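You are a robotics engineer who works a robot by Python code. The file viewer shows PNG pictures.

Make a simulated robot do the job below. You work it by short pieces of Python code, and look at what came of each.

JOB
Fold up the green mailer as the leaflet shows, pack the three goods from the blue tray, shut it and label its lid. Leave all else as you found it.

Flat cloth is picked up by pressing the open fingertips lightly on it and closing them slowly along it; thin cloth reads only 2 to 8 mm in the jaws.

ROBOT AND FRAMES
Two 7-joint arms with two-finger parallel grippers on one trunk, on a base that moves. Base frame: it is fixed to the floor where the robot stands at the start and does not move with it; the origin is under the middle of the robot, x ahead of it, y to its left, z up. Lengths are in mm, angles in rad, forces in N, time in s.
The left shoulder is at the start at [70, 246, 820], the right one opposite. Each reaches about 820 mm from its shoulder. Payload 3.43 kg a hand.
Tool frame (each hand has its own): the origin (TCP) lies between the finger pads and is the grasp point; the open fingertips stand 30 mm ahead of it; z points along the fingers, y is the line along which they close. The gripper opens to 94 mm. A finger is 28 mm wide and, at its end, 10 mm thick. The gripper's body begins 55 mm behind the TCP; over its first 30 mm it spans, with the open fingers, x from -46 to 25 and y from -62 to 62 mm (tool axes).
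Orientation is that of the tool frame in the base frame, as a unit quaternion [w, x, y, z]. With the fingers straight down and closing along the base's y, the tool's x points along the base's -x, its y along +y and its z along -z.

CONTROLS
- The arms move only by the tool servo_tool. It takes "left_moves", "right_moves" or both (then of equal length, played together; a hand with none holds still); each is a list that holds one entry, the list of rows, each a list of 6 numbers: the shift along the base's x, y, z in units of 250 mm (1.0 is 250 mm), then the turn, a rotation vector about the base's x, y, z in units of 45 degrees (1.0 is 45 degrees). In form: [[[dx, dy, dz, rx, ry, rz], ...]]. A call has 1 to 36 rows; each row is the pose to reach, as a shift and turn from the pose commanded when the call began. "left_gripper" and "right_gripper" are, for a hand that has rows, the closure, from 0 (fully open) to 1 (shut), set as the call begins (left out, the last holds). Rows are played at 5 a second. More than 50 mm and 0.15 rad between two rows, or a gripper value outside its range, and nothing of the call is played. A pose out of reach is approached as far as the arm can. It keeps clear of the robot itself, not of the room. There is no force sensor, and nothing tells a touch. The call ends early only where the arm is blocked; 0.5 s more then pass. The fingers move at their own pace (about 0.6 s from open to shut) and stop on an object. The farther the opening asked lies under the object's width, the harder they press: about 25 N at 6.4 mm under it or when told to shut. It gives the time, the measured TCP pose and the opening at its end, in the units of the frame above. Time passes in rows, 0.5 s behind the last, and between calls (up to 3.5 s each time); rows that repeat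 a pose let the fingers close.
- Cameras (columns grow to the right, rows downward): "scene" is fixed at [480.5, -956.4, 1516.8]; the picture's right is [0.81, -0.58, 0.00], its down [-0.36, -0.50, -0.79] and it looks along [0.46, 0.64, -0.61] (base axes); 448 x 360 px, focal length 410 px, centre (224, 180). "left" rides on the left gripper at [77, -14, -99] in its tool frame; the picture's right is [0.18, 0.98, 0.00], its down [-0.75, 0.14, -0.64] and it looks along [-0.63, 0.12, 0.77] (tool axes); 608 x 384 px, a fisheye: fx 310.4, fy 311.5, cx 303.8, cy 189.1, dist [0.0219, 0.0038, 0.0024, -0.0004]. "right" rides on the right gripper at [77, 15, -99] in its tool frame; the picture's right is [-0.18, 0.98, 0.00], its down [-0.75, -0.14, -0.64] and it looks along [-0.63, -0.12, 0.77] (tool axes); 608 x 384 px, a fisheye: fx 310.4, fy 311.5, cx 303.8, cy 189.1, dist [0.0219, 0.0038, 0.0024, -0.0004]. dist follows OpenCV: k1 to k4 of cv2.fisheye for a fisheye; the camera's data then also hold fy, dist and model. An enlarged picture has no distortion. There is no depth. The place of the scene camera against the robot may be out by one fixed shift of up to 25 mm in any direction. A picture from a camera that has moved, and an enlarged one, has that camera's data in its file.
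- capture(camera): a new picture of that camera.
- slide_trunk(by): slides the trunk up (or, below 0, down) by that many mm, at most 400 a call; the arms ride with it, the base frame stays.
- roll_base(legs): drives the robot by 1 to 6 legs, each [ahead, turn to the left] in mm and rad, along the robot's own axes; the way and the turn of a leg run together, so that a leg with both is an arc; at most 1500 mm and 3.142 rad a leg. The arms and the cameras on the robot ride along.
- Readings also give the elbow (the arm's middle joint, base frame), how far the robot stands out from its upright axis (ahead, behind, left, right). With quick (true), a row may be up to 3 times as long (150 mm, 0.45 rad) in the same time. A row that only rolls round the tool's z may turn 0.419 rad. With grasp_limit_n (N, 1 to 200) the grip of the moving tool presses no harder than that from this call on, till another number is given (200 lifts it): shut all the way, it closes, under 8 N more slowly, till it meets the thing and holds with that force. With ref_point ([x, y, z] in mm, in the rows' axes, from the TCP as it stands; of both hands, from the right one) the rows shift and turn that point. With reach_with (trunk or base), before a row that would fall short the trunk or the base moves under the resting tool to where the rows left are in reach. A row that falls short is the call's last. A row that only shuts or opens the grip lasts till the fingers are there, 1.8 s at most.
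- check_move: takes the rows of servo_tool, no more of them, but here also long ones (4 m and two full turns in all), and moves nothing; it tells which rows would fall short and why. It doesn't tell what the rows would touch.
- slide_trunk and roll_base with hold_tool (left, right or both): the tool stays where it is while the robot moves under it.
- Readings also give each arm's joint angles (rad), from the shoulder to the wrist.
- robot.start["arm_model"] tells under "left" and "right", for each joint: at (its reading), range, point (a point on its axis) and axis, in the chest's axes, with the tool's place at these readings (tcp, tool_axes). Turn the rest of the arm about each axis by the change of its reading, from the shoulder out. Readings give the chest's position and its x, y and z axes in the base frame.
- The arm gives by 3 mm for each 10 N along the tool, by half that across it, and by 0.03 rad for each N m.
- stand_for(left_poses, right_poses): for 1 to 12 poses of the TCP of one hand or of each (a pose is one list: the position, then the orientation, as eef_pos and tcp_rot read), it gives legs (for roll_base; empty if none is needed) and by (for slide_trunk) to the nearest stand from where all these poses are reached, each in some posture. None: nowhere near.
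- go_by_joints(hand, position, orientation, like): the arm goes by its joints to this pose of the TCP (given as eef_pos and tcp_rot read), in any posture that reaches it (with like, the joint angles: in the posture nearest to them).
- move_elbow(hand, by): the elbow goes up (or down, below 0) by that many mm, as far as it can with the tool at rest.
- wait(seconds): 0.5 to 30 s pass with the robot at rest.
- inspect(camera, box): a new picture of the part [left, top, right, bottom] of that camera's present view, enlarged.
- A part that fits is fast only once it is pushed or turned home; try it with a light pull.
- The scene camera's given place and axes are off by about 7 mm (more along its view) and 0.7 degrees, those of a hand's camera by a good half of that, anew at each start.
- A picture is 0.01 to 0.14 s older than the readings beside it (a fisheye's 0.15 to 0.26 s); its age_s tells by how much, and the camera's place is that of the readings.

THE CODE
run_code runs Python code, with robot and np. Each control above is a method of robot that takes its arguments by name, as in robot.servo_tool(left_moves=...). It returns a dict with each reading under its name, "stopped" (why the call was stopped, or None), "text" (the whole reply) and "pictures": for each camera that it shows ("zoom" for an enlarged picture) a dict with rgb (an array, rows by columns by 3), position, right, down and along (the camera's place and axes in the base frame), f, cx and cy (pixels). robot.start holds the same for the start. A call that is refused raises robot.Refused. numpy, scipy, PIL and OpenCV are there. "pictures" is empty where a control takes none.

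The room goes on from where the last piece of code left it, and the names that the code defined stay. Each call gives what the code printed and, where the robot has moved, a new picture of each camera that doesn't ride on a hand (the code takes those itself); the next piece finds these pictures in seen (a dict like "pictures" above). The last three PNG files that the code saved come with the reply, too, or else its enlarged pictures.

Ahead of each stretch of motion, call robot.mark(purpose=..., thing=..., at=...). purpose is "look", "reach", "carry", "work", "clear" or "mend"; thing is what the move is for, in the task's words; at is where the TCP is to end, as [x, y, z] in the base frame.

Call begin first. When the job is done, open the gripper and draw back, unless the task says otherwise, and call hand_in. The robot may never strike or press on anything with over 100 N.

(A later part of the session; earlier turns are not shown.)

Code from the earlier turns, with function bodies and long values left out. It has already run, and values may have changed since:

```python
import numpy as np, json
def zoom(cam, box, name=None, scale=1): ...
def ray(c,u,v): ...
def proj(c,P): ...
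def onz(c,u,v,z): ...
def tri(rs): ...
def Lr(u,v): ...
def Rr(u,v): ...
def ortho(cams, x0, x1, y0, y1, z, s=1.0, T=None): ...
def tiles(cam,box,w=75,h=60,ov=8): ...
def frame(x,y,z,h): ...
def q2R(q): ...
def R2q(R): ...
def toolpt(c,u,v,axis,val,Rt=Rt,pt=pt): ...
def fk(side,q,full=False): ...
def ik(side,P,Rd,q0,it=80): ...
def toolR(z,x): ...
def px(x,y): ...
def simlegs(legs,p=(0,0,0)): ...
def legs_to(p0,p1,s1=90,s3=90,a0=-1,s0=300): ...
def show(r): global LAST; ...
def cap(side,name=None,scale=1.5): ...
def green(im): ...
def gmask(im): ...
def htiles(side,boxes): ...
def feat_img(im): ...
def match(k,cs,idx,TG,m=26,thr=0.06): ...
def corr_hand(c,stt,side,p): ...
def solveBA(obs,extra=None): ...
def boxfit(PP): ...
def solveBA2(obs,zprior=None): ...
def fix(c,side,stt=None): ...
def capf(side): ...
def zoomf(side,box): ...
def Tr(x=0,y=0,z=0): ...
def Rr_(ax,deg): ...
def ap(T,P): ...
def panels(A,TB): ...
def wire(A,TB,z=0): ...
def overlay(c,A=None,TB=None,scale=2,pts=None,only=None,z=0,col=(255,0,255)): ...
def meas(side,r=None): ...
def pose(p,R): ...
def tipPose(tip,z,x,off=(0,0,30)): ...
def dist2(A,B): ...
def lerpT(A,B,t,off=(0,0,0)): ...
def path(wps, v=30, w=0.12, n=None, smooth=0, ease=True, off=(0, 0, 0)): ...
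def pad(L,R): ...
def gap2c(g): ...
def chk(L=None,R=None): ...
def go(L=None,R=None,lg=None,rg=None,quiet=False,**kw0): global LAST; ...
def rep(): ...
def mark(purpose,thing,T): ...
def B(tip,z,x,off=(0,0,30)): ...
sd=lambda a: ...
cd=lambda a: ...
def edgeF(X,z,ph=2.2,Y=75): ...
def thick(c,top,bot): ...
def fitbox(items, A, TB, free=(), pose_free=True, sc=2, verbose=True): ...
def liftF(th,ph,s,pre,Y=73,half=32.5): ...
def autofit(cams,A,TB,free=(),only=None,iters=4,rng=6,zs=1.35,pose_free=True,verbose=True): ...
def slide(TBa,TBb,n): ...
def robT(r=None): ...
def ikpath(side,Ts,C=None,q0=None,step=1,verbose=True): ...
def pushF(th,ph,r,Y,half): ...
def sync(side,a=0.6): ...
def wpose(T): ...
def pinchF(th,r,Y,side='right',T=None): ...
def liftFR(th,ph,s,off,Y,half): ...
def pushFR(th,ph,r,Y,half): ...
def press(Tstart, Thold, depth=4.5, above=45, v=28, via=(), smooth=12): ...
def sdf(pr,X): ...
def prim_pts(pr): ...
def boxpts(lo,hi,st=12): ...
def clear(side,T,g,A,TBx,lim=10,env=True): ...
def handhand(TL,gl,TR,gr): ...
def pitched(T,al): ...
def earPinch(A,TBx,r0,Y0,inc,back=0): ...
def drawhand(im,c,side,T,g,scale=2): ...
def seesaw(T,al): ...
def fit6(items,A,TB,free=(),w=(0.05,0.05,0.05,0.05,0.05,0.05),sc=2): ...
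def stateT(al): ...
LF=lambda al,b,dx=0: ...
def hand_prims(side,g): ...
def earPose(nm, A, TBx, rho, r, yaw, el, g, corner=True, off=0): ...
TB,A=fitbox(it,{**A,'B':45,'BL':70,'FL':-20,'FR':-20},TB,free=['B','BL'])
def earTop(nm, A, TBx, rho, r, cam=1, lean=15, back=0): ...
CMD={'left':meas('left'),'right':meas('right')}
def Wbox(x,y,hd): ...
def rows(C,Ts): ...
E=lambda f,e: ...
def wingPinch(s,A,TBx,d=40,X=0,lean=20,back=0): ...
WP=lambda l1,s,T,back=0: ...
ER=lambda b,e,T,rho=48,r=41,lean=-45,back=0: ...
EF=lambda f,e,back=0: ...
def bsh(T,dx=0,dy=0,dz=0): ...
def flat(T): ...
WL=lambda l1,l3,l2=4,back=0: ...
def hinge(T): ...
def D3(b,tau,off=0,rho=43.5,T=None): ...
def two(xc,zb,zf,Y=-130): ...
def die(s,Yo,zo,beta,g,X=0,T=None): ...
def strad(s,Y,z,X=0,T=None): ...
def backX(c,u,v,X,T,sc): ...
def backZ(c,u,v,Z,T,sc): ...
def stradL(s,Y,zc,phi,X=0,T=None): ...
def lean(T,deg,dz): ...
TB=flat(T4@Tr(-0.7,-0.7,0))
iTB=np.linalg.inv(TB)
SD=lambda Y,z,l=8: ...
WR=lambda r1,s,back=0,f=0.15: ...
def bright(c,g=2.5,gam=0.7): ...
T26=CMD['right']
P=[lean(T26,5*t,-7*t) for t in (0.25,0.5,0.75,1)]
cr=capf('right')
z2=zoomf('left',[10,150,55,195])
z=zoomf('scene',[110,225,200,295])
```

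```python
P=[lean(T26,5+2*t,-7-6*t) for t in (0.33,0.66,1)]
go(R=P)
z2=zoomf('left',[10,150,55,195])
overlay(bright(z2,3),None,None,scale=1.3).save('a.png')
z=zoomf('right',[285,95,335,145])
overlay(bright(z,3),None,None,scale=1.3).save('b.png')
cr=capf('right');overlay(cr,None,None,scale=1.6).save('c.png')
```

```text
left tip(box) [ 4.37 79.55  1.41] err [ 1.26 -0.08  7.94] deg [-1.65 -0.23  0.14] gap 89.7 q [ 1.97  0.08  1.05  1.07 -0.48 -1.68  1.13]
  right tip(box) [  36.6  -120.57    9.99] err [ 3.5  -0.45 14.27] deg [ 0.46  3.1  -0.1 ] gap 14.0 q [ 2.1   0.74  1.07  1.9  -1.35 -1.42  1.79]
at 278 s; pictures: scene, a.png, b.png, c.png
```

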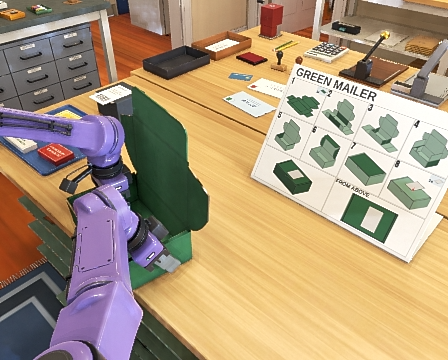

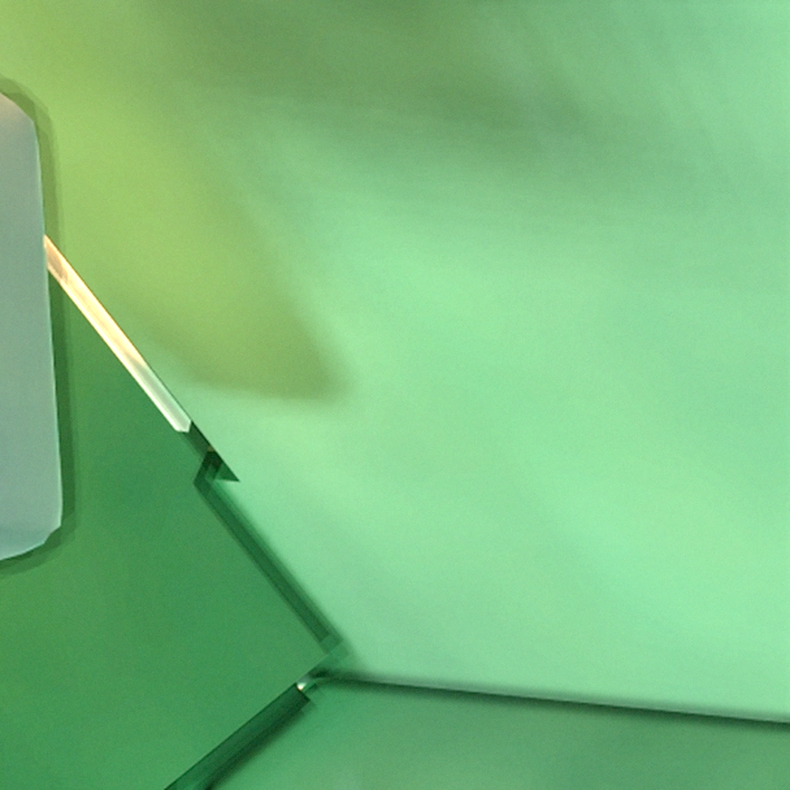

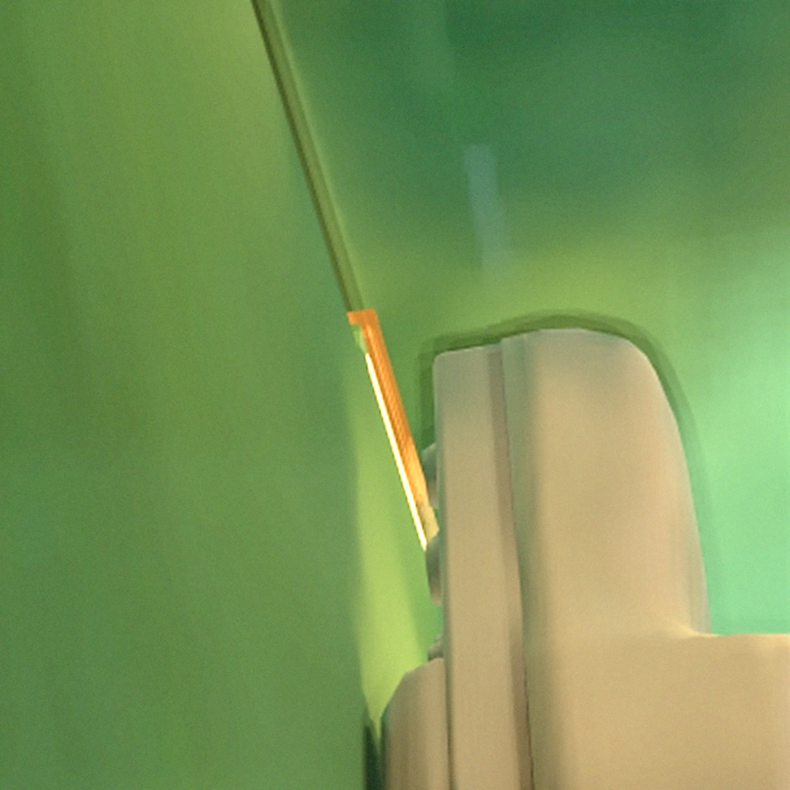

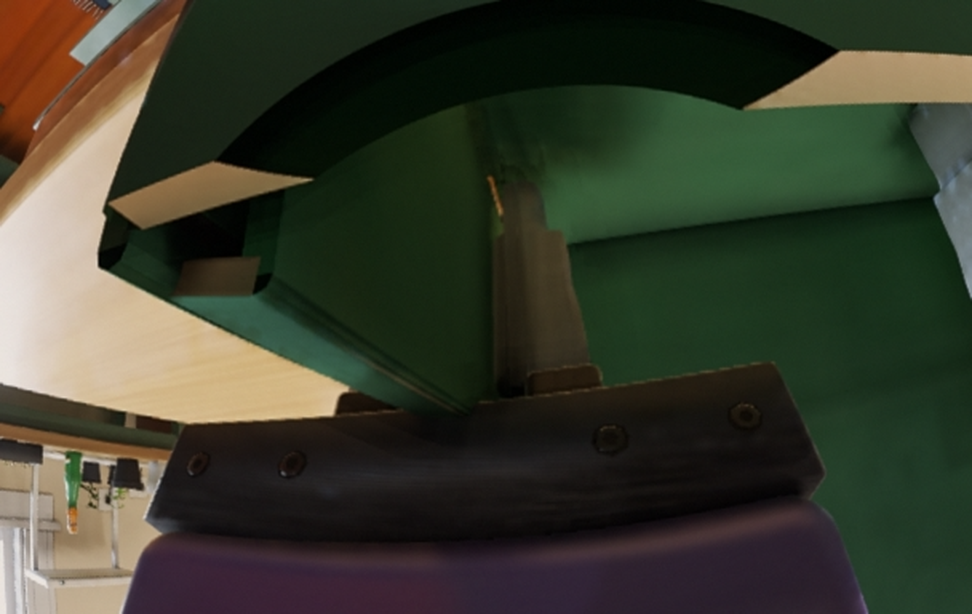

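```python
P=[lean(T26,6,-9),lean(T26,4.5,-4)]
go(R=P,quiet=True)
P=[lean(T26,4,-2),lean(T26,2.5,2),lean(T26,1,6),lean(T26,0,10)]
mark('clear','right side wall of the mailer',P[-1])
go(R=P,rg=32,grasp_limit_n=200)
z2=zoomf('left',[0,130,70,200])
overlay(bright(z2,3),None,None,scale=1.3).save('a.png')
z=zoomf('right',[230,5,400,175])
overlay(bright(z,3),None,None,scale=1.3).save('b.png')
cr=capf('right');overlay(cr,None,None,scale=1.6).save('c.png')
```

```text
left tip(box) [ 4.35 79.65  1.41] err [1.35 0.02 7.94] deg [-1.65  0.01  0.03] gap 89.8 q [ 1.97  0.08  1.06  1.07 -0.48 -1.69  1.13]
  right tip(box) [  32.45 -120.09   16.92] err [ 0.99  0.12 -0.93] deg [ 0.16 -0.35  0.04] gap 31.8 q [ 2.12  0.73  1.07  1.86 -1.24 -1.45  1.74]
at 281 s; pictures: scene, a.png, b.png, c.png
```

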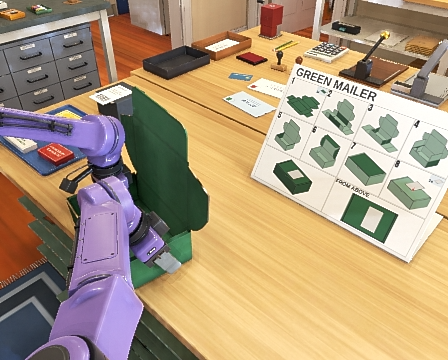

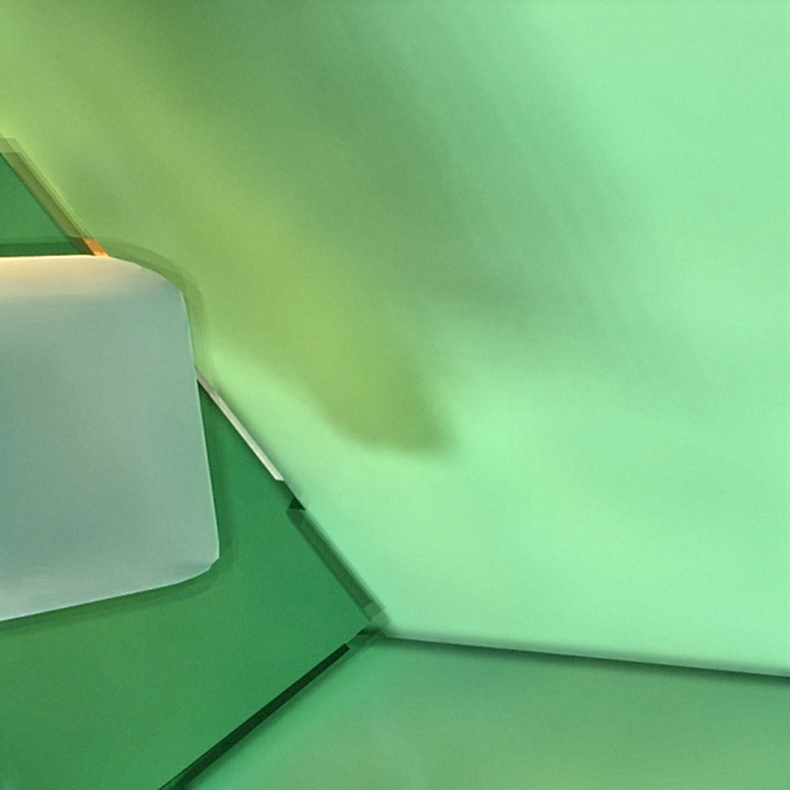

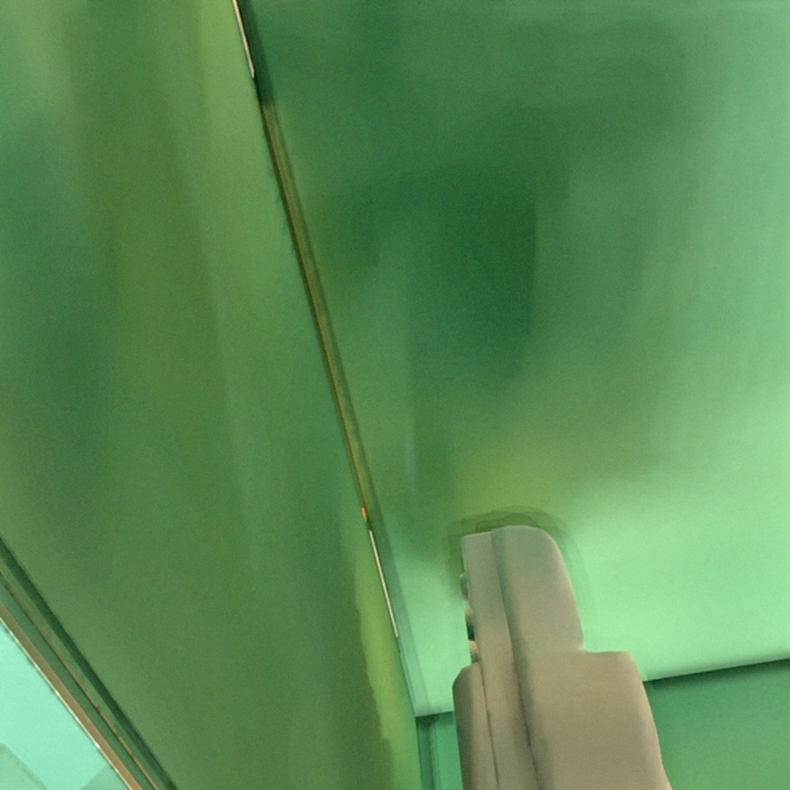

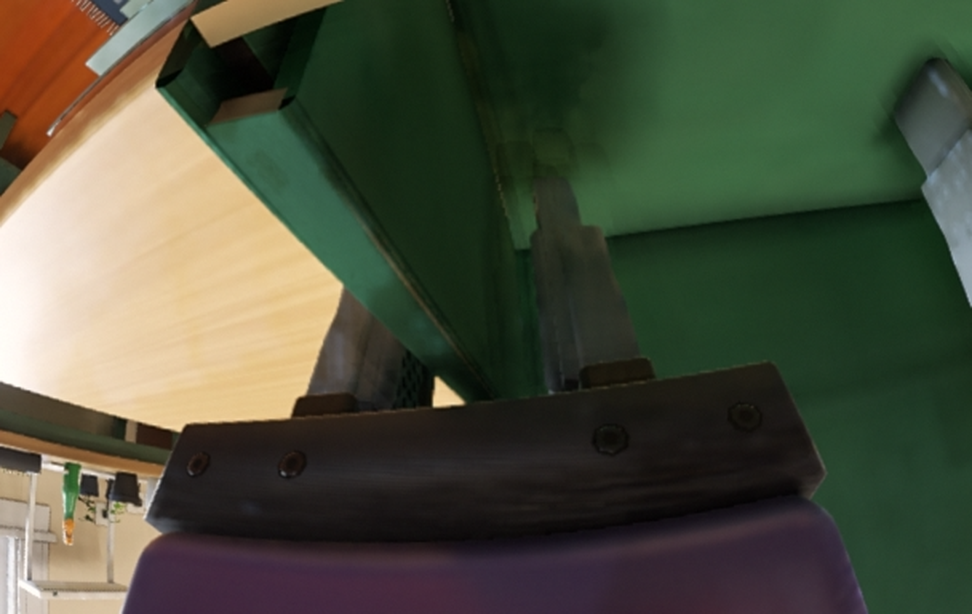

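```python
cl=capf('left'); cr=capf('right')
def zoomAt(side,P,half,c=None):
    c=c or capf(side); u,v=proj(c,np.array([ap(TB,P)]))[0]
    Wd,Ht=(448,360) if side=='scene' else (608,384)
    u=np.clip(u,half,Wd-half); v=np.clip(v,half,Ht-half)
    return zoomf(side,[int(u-half),int(v-half),int(u+half),int(v+half)])
for s,c in (('left',cl),('right',cr)):
    print(s,[proj(c,np.array([ap(TB,(x,y,0))]))[0].round() for x in (-41,41) for y in (114,-114)])
overlay(bright(zoomAt('left',(-41,114,0),35,cl),3),None,None,scale=1.3).save('a.png')
overlay(bright(zoomAt('left',(41,114,0),35,cl),3),None,None,scale=1.3).save('b.png')
overlay(bright(zoomAt('right',(41,-114,0),30,cr),3),None,None,scale=1.3).save('c.png')
```

```text
left [array([388.,  72.]), array([-24.,  45.]), array([342., 206.]), array([ 10., 161.])]
right [array([700.,  12.]), array([277., -10.]), array([629.,  98.]), array([313., 127.])]
at 281 s; pictures: a.png, b.png, c.png
```

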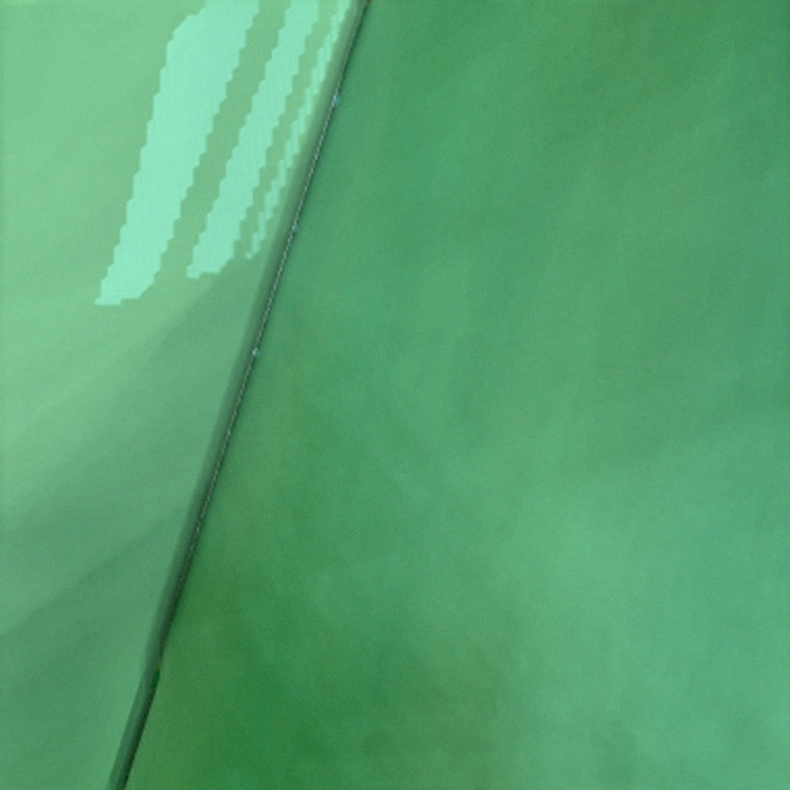

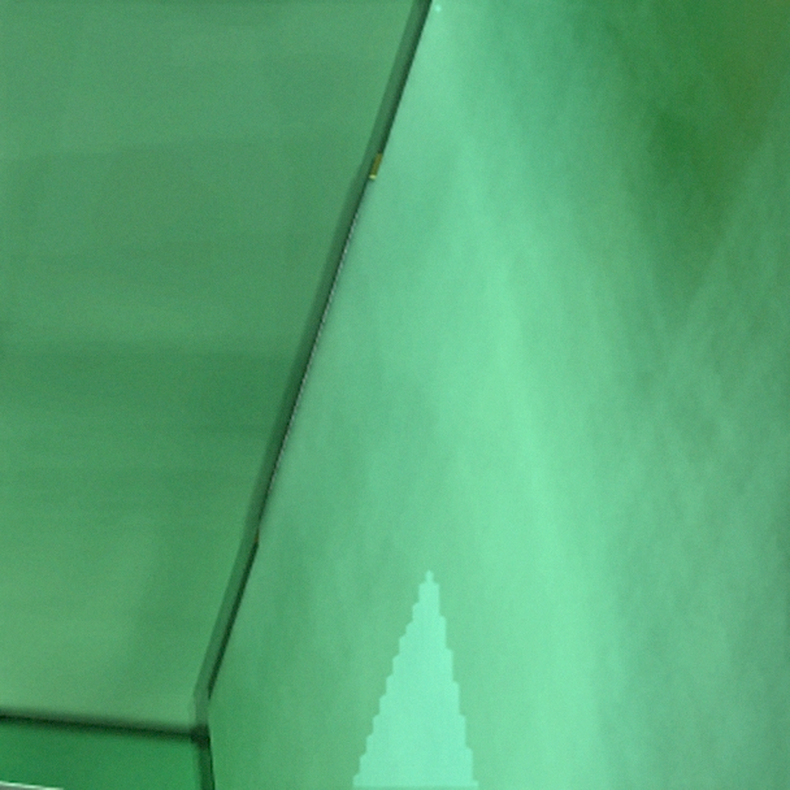

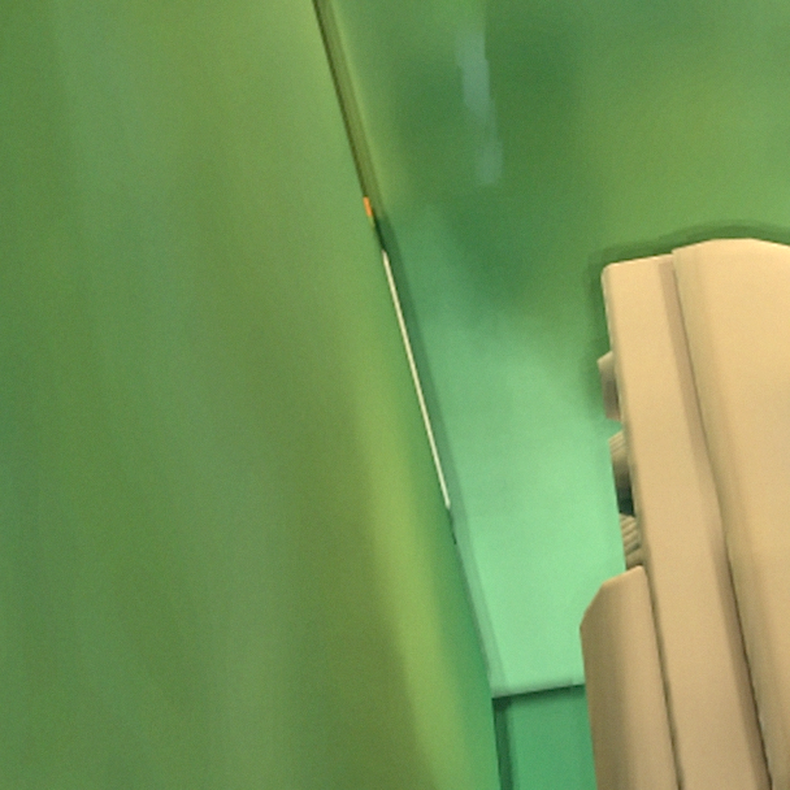

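```python
z2=zoomf('left',[10,150,55,195])
overlay(bright(z2,3),None,None,scale=1.3).save('a.png')
z3=zoomf('left',[16,168,32,184])
overlay(bright(z3,3),None,None,scale=1.3).save('b.png')
print(ap(iTB,z2['position']), z2['f'], z2['rgb'].shape)
z4=zoomf('right',[90,0,220,110])
overlay(bright(z4,2),None,None,scale=1.3).save('c.png')
```

```text
[-76.21  66.06 133.05] 1841.5 (608, 608, 3)
at 281 s; pictures: a.png, b.png, c.png
```

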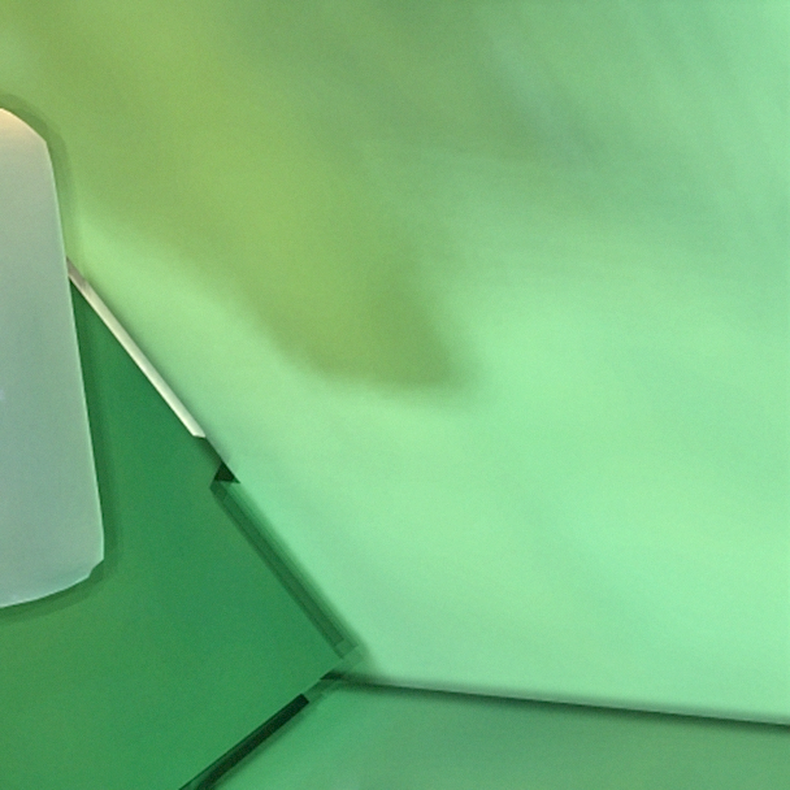

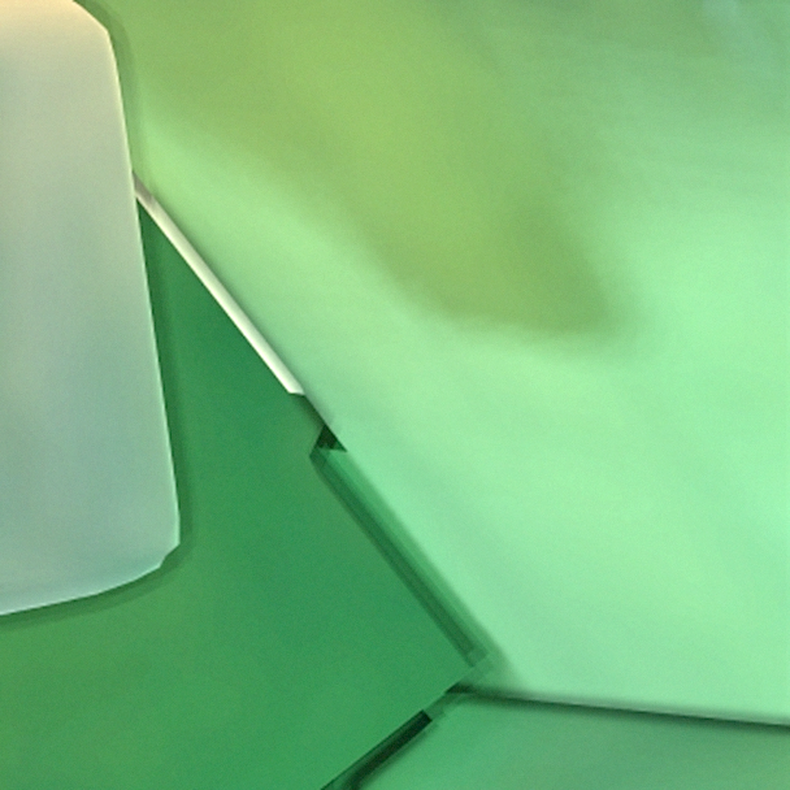

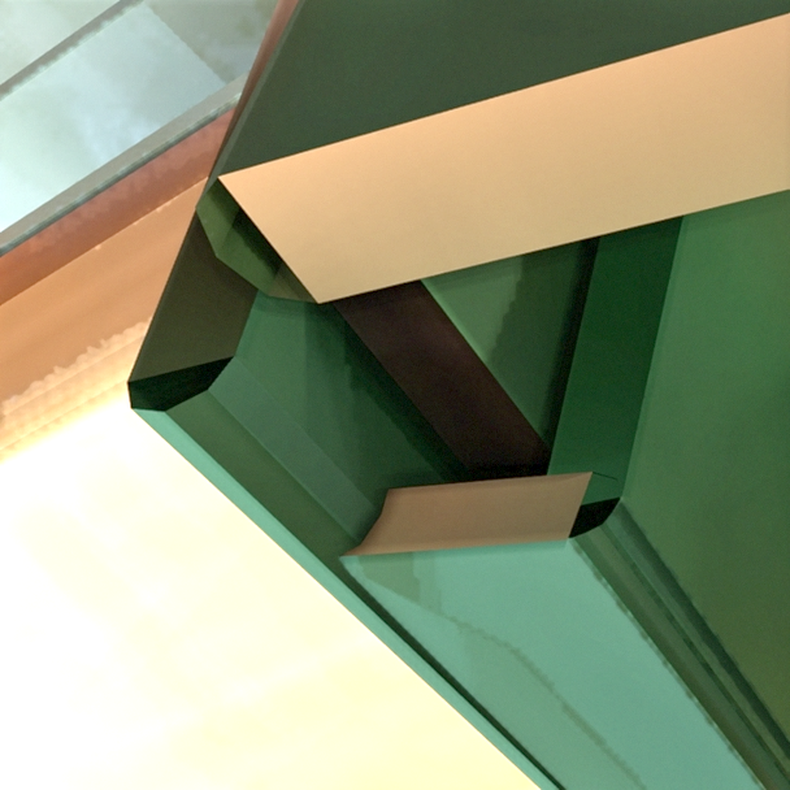

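```python
P0=np.array([57,-113,1.])
def J(c,P,sc=1.3):
    p0=proj(c,np.array([ap(TB,P)]))[0]*sc
    return p0,np.array([proj(c,np.array([ap(TB,P+e)]))[0]*sc-p0 for e in np.eye(3)]).T
p0,Jm=J(z2,P0); print(p0,Jm)
print('dy,dz',np.linalg.solve(Jm[:,1:],[14,2]))
# foot corner vs slot corner
print('rel to slot inner corner (dy,dz) now',np.linalg.solve(Jm[:,1:],[211-240,485-483]),'pressed',np.linalg.solve(Jm[:,1:],[197-238,483-480]))
zz=zoomf('left',[325,185,361,221]); overlay(bright(zz,3),None,None,scale=1.3).save('a.png')
zz2=zoomf('left',[318,205,354,241]); overlay(bright(zz2,3),None,None,scale=1.3).save('b.png')
zz3=zoomf('left',[480,0,560,60]); overlay(bright(zz3,2),None,None,scale=1.3).save('c.png')
```

```text
[175.08 476.35] [[  9.02  17.14 -14.2 ]
 [ 11.61   1.99   9.11]]
dy,dz [0.85 0.04]
rel to slot inner corner (dy,dz) now [-1.28  0.5 ] pressed [-1.79  0.72]
at 281 s; pictures: a.png, b.png, c.png
```

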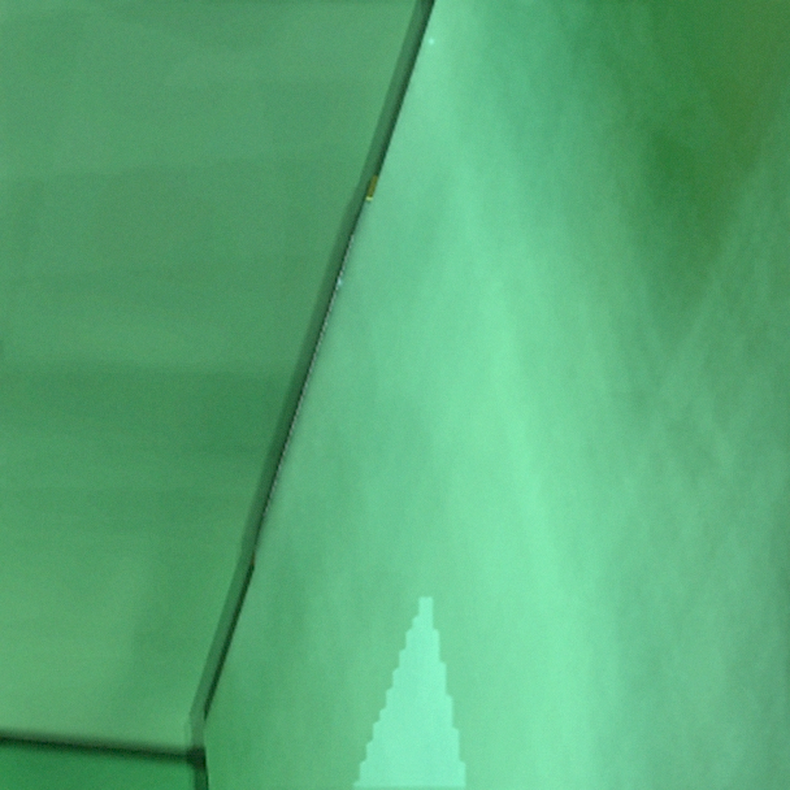

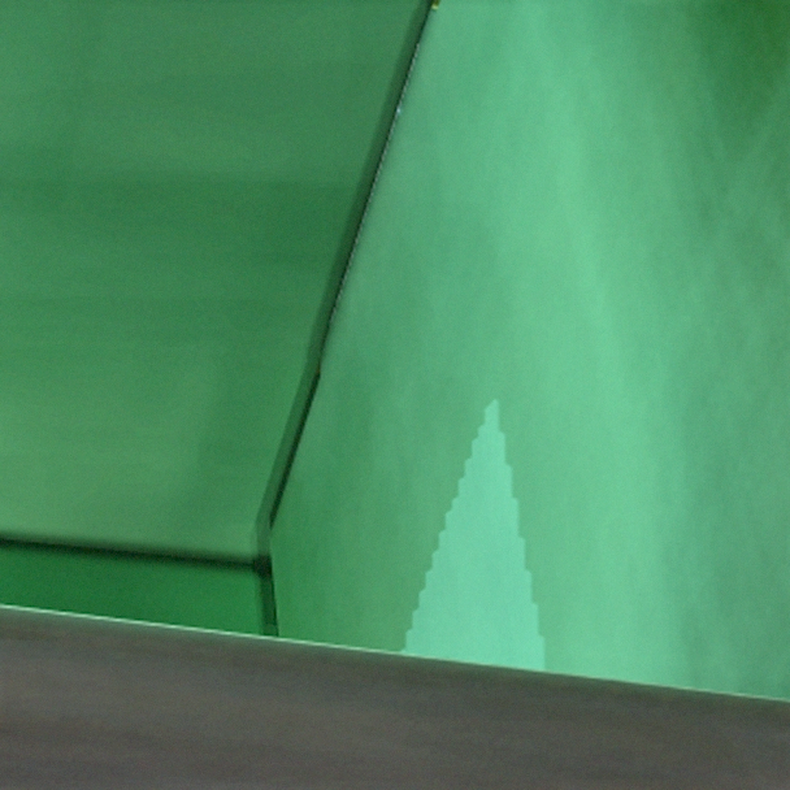

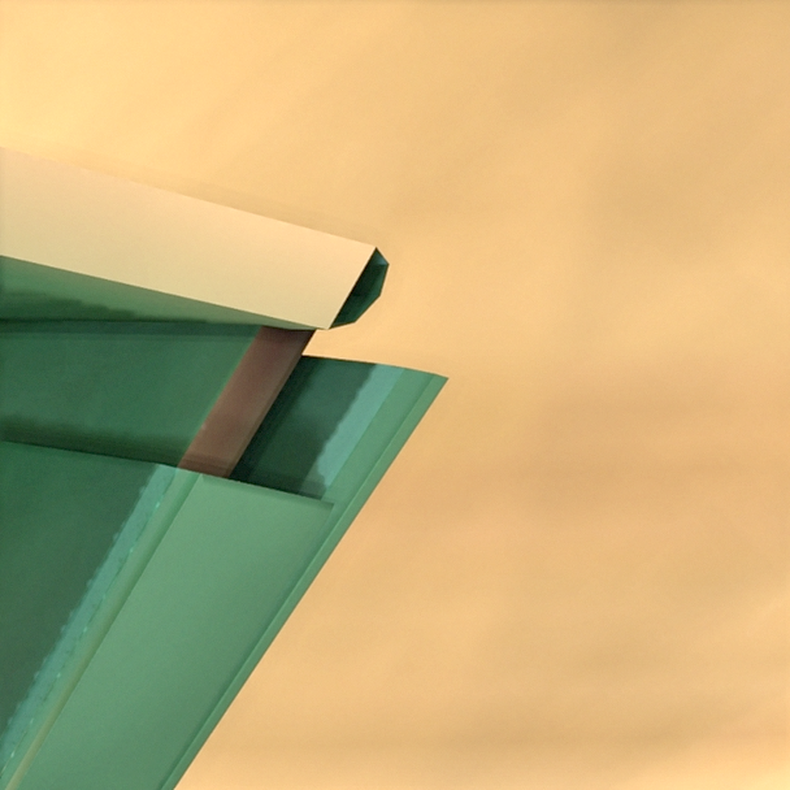

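```python
for nm,c,pts in (('R',z4,[(343,556),(570,537),(388,490),(592,473),(130,381),(232,357),(622,497),(219,177),(319,303)]),('L',zz3,[(333,503),(203,474),(180,468),(447,377),(376,247),(329,329)])):
    print(nm)
    for u,v in pts:
        print((u,v),[backX(c,u,v,X,TB,1.3).round(2) for X in (-76.2,)])
```

```text
R
(343, 556) [array([ -76.2 , -123.69,   71.93])]
(570, 537) [array([ -76.2 , -117.67,   72.85])]
(388, 490) [array([ -76.2 , -122.88,   69.95])]
(592, 473) [array([ -76.2 , -117.35,   70.87])]
(130, 381) [array([ -76.2 , -132.11,   63.25])]
(232, 357) [array([ -76.2 , -128.92,   63.24])]
(622, 497) [array([ -76.2 , -116.48,   71.89])]
(219, 177) [array([ -76.2 , -131.7 ,   54.14])]
(319, 303) [array([ -76.2 , -126.59,   61.73])]
L
(333, 503) [array([-76.2 ,  65.65, 133.55])]
(203, 474) [array([-76.2 ,  65.65, 133.61])]
(180, 468) [array([-76.2 ,  65.67, 133.6 ])]
(447, 377) [array([-76.2 ,  65.99, 133.13])]
(376, 247) [array([-76.2 ,  66.02, 133.11])]
(329, 329) [array([-76.2 ,  66.  , 133.13])]
at 281 s; pictures: none, as the robot has not moved
```

```python
Tf=strad('R',126.8,82,0)
wps=[CMD['right'],stradL('R',120.5,100,14,4),strad('R',121,86,0),Tf]
P=path(wps,v=16,w=0.1,smooth=6)
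chk(R=P); print(len(P),[round(handhand(CMD['left'],90,T,32)) for T in P[::2]])
for T in P[::2]: print(ap(iTB,ap(T,(0,0,30))).round(1),clear('right',T,32,A,TB,4))
```

```text
check: every row is in reach
6 [82, 82, 81]
[  26.8 -120.4   27.3] {}
[  15.1 -120.5   52.7] {}
[   3.3 -120.9   78.6] {}
at 281 s; pictures: scene
```

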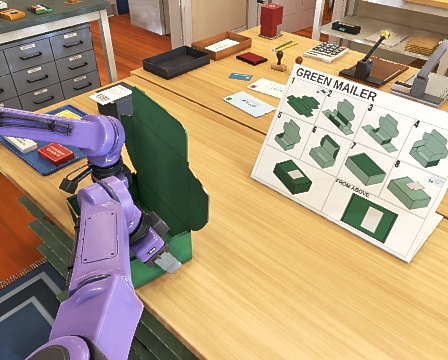

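```python
mark('reach','top of the right inner wall',Tf)
P=path([CMD['right'],stradL('R',120.5,100,14,4),strad('R',122,86,0)],v=16,w=0.1,smooth=6)
go(R=P,quiet=True)
go(R=[strad('R',125,85,0),strad('R',126.8,82,0)],rg=12)
cr=capf('right')
z=zoomf('right',[250,60,400,210])
overlay(cr,A,TB,scale=1.6,only=['R2','F','base']).save('a.png'); overlay(bright(z,1.6),None,None,scale=1.3).save('b.png')
z2=zoomf('left',[0,120,90,210]); overlay(bright(z2,3),None,None,scale=1.3).save('c.png')
```

```text
left tip(box) [ 4.51 79.6   1.3 ] err [1.45 0.02 7.84] deg [-1.77 -0.11  0.14] gap 89.8 q [ 1.97  0.08  1.06  1.07 -0.48 -1.69  1.13]
  right tip(box) [   0.55 -126.33   80.4 ] err [ 0.32  0.29 -1.6 ] deg [ 0.35 -0.46  0.03] gap 11.7 q [ 2.17  0.62  1.13  1.51 -0.48 -1.88  1.58]
at 284 s; pictures: scene, a.png, b.png, c.png
```

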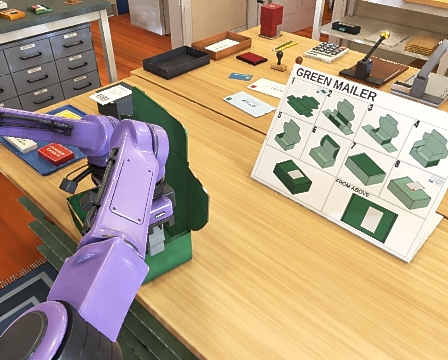

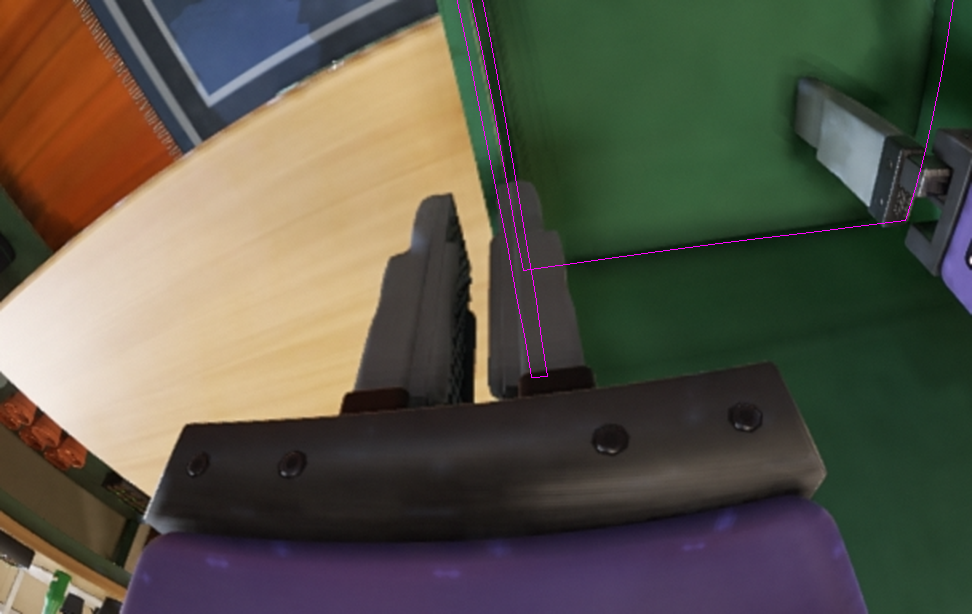

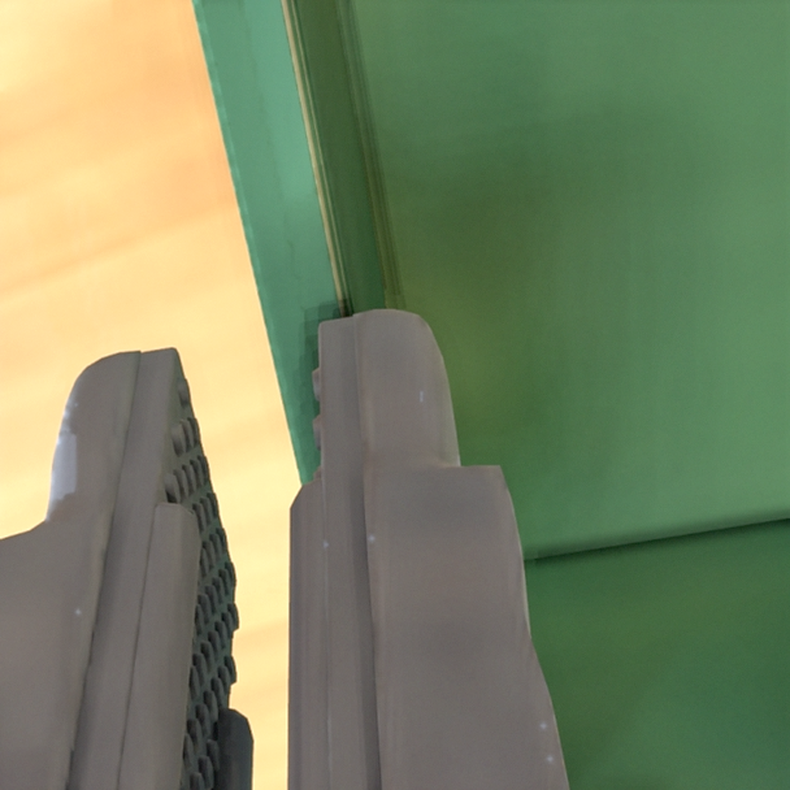

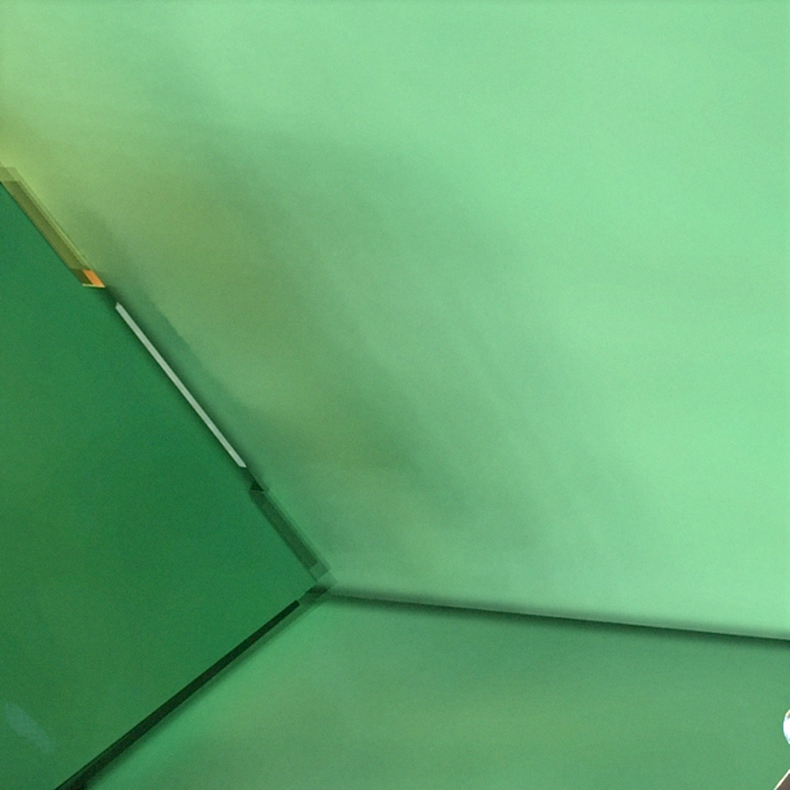

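```python
Tp=strad('R',127.6,67,0)
mark('work','top of the right inner wall',Tp)
go(R=[strad('R',127.6,z,0) for z in (79,76,73,70,67)])
cr=capf('right')
z=zoomf('right',[250,60,400,210])
overlay(bright(z,1.6),None,None,scale=1.3).save('b.png')
z2=zoomf('left',[10,150,55,195]); overlay(bright(z2,3),None,None,scale=1.3).save('c.png')
```

```text
left tip(box) [ 4.43 79.65  1.41] err [1.25 0.02 7.94] deg [-1.65 -0.34  0.13] gap 89.9 q [ 1.97  0.08  1.06  1.07 -0.48 -1.68  1.13]
  right tip(box) [   1.84 -125.13   74.5 ] err [1.6 2.1 7.5] deg [ 0.69 -0.45  0.03] gap 11.6 q [ 2.16  0.63  1.13  1.52 -0.5  -1.85  1.57]
at 285 s; pictures: scene, b.png, c.png
```

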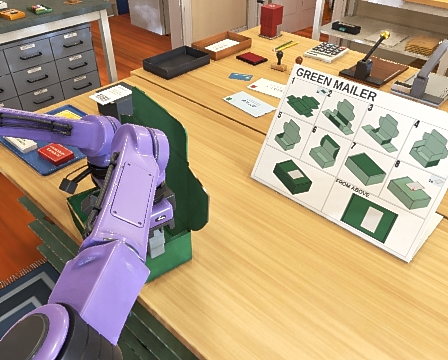

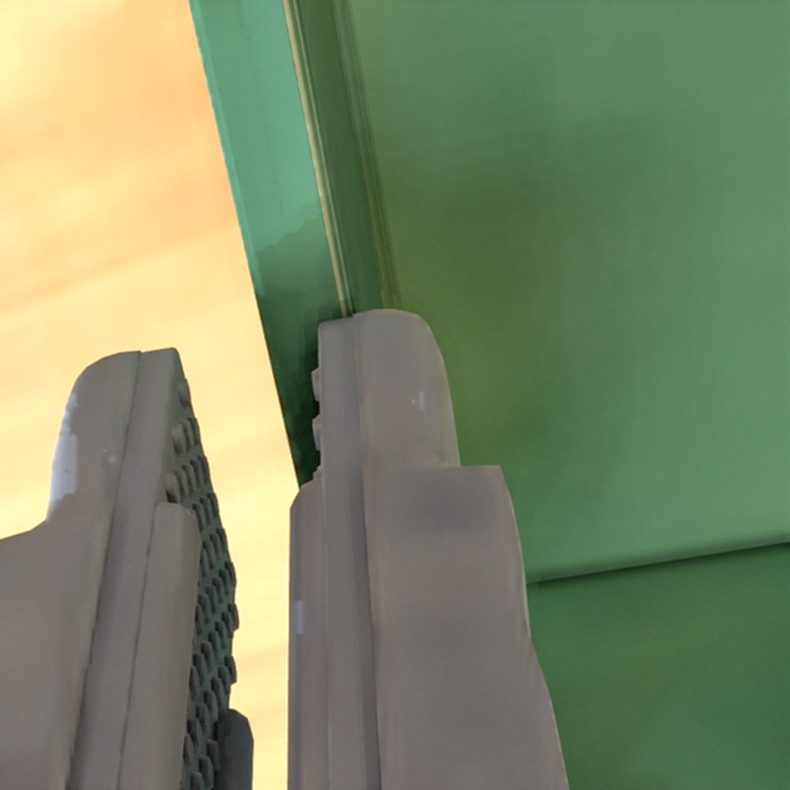

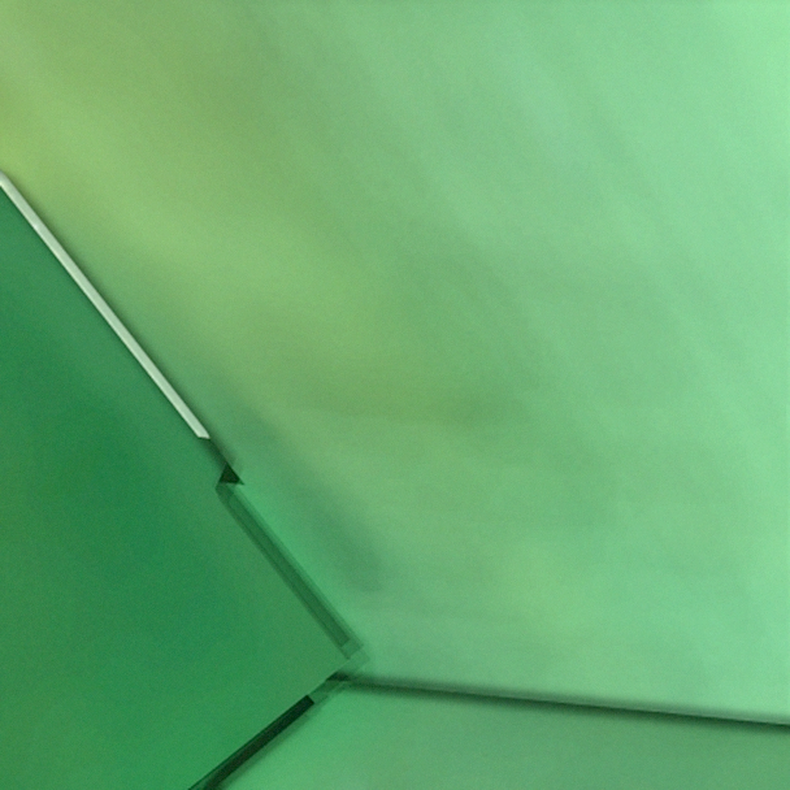

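```python
cr=capf('right')
print([proj(cr,np.array([ap(TB,(x,114,0))]))[0].round() for x in (-41,0,41)])
za=zoomAt('right',(20,114,0),25,cr); overlay(bright(za,3),None,None,scale=1.3).save('a.png')
zb=zoomAt('right',(-30,114,0),25,cr); overlay(bright(zb,3),None,None,scale=1.3).save('b.png')
overlay(bright(cr,2),None,None,scale=1.6).save('c.png')
```

```text
[array([592.,  16.]), array([584.,  62.]), array([574., 105.])]
at 285 s; pictures: a.png, b.png, c.png
```

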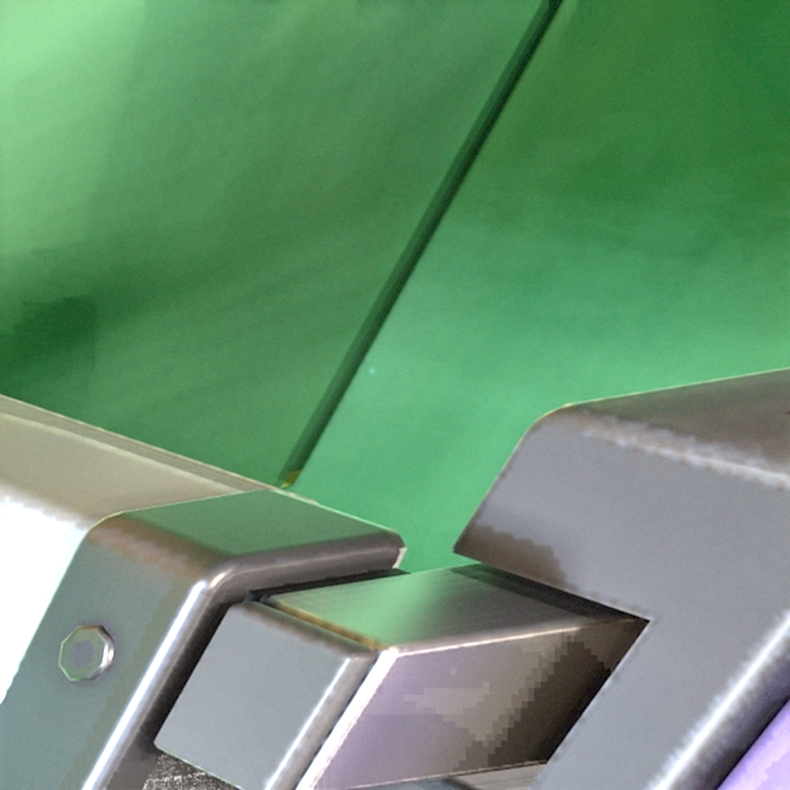

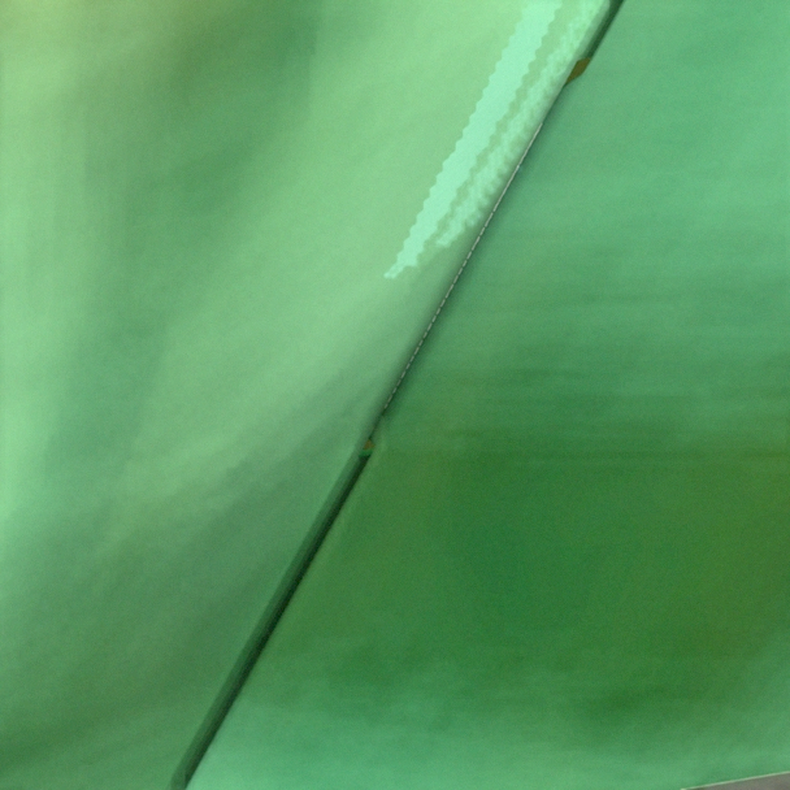

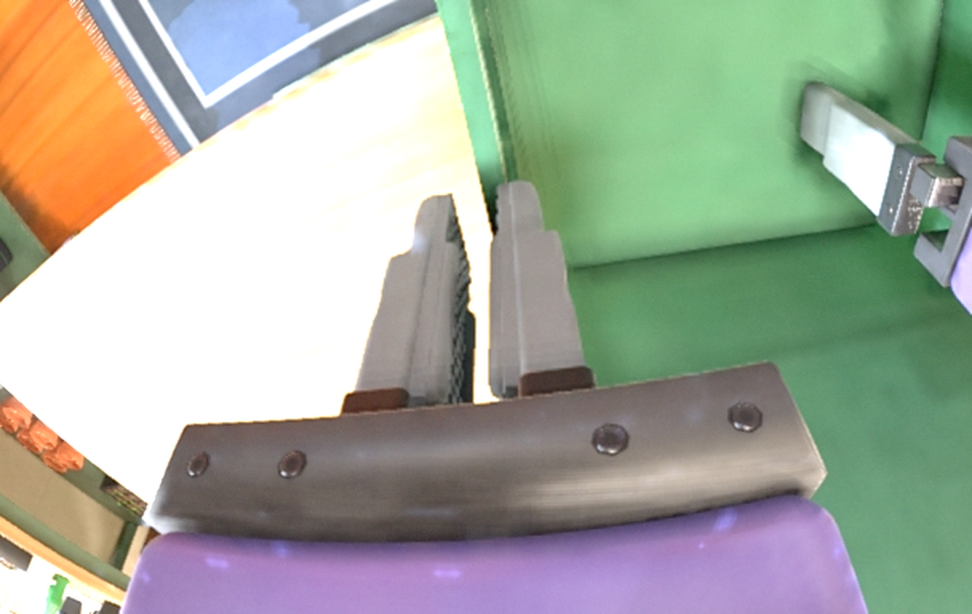

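```python
go(R=[strad('R',127.2,z,0) for z in (64,61)])
z=zoomf('right',[250,60,400,210])
overlay(bright(z,1.6),None,None,scale=1.3).save('b.png')
z2=zoomf('left',[10,150,55,195]); overlay(bright(z2,3),None,None,scale=1.3).save('c.png')
```

```text
left tip(box) [ 4.29 79.77  1.41] err [1.05 0.02 7.94] deg [-1.42 -0.46  0.36] gap 89.9 q [ 1.97  0.08  1.05  1.07 -0.48 -1.68  1.13]
  right tip(box) [   0.49 -124.33   73.31] err [ 0.19  2.39 12.3 ] deg [ 0.92 -0.57  0.14] gap 11.6 q [ 2.16  0.63  1.12  1.52 -0.5  -1.85  1.56]
at 286 s; pictures: scene, b.png, c.png
```

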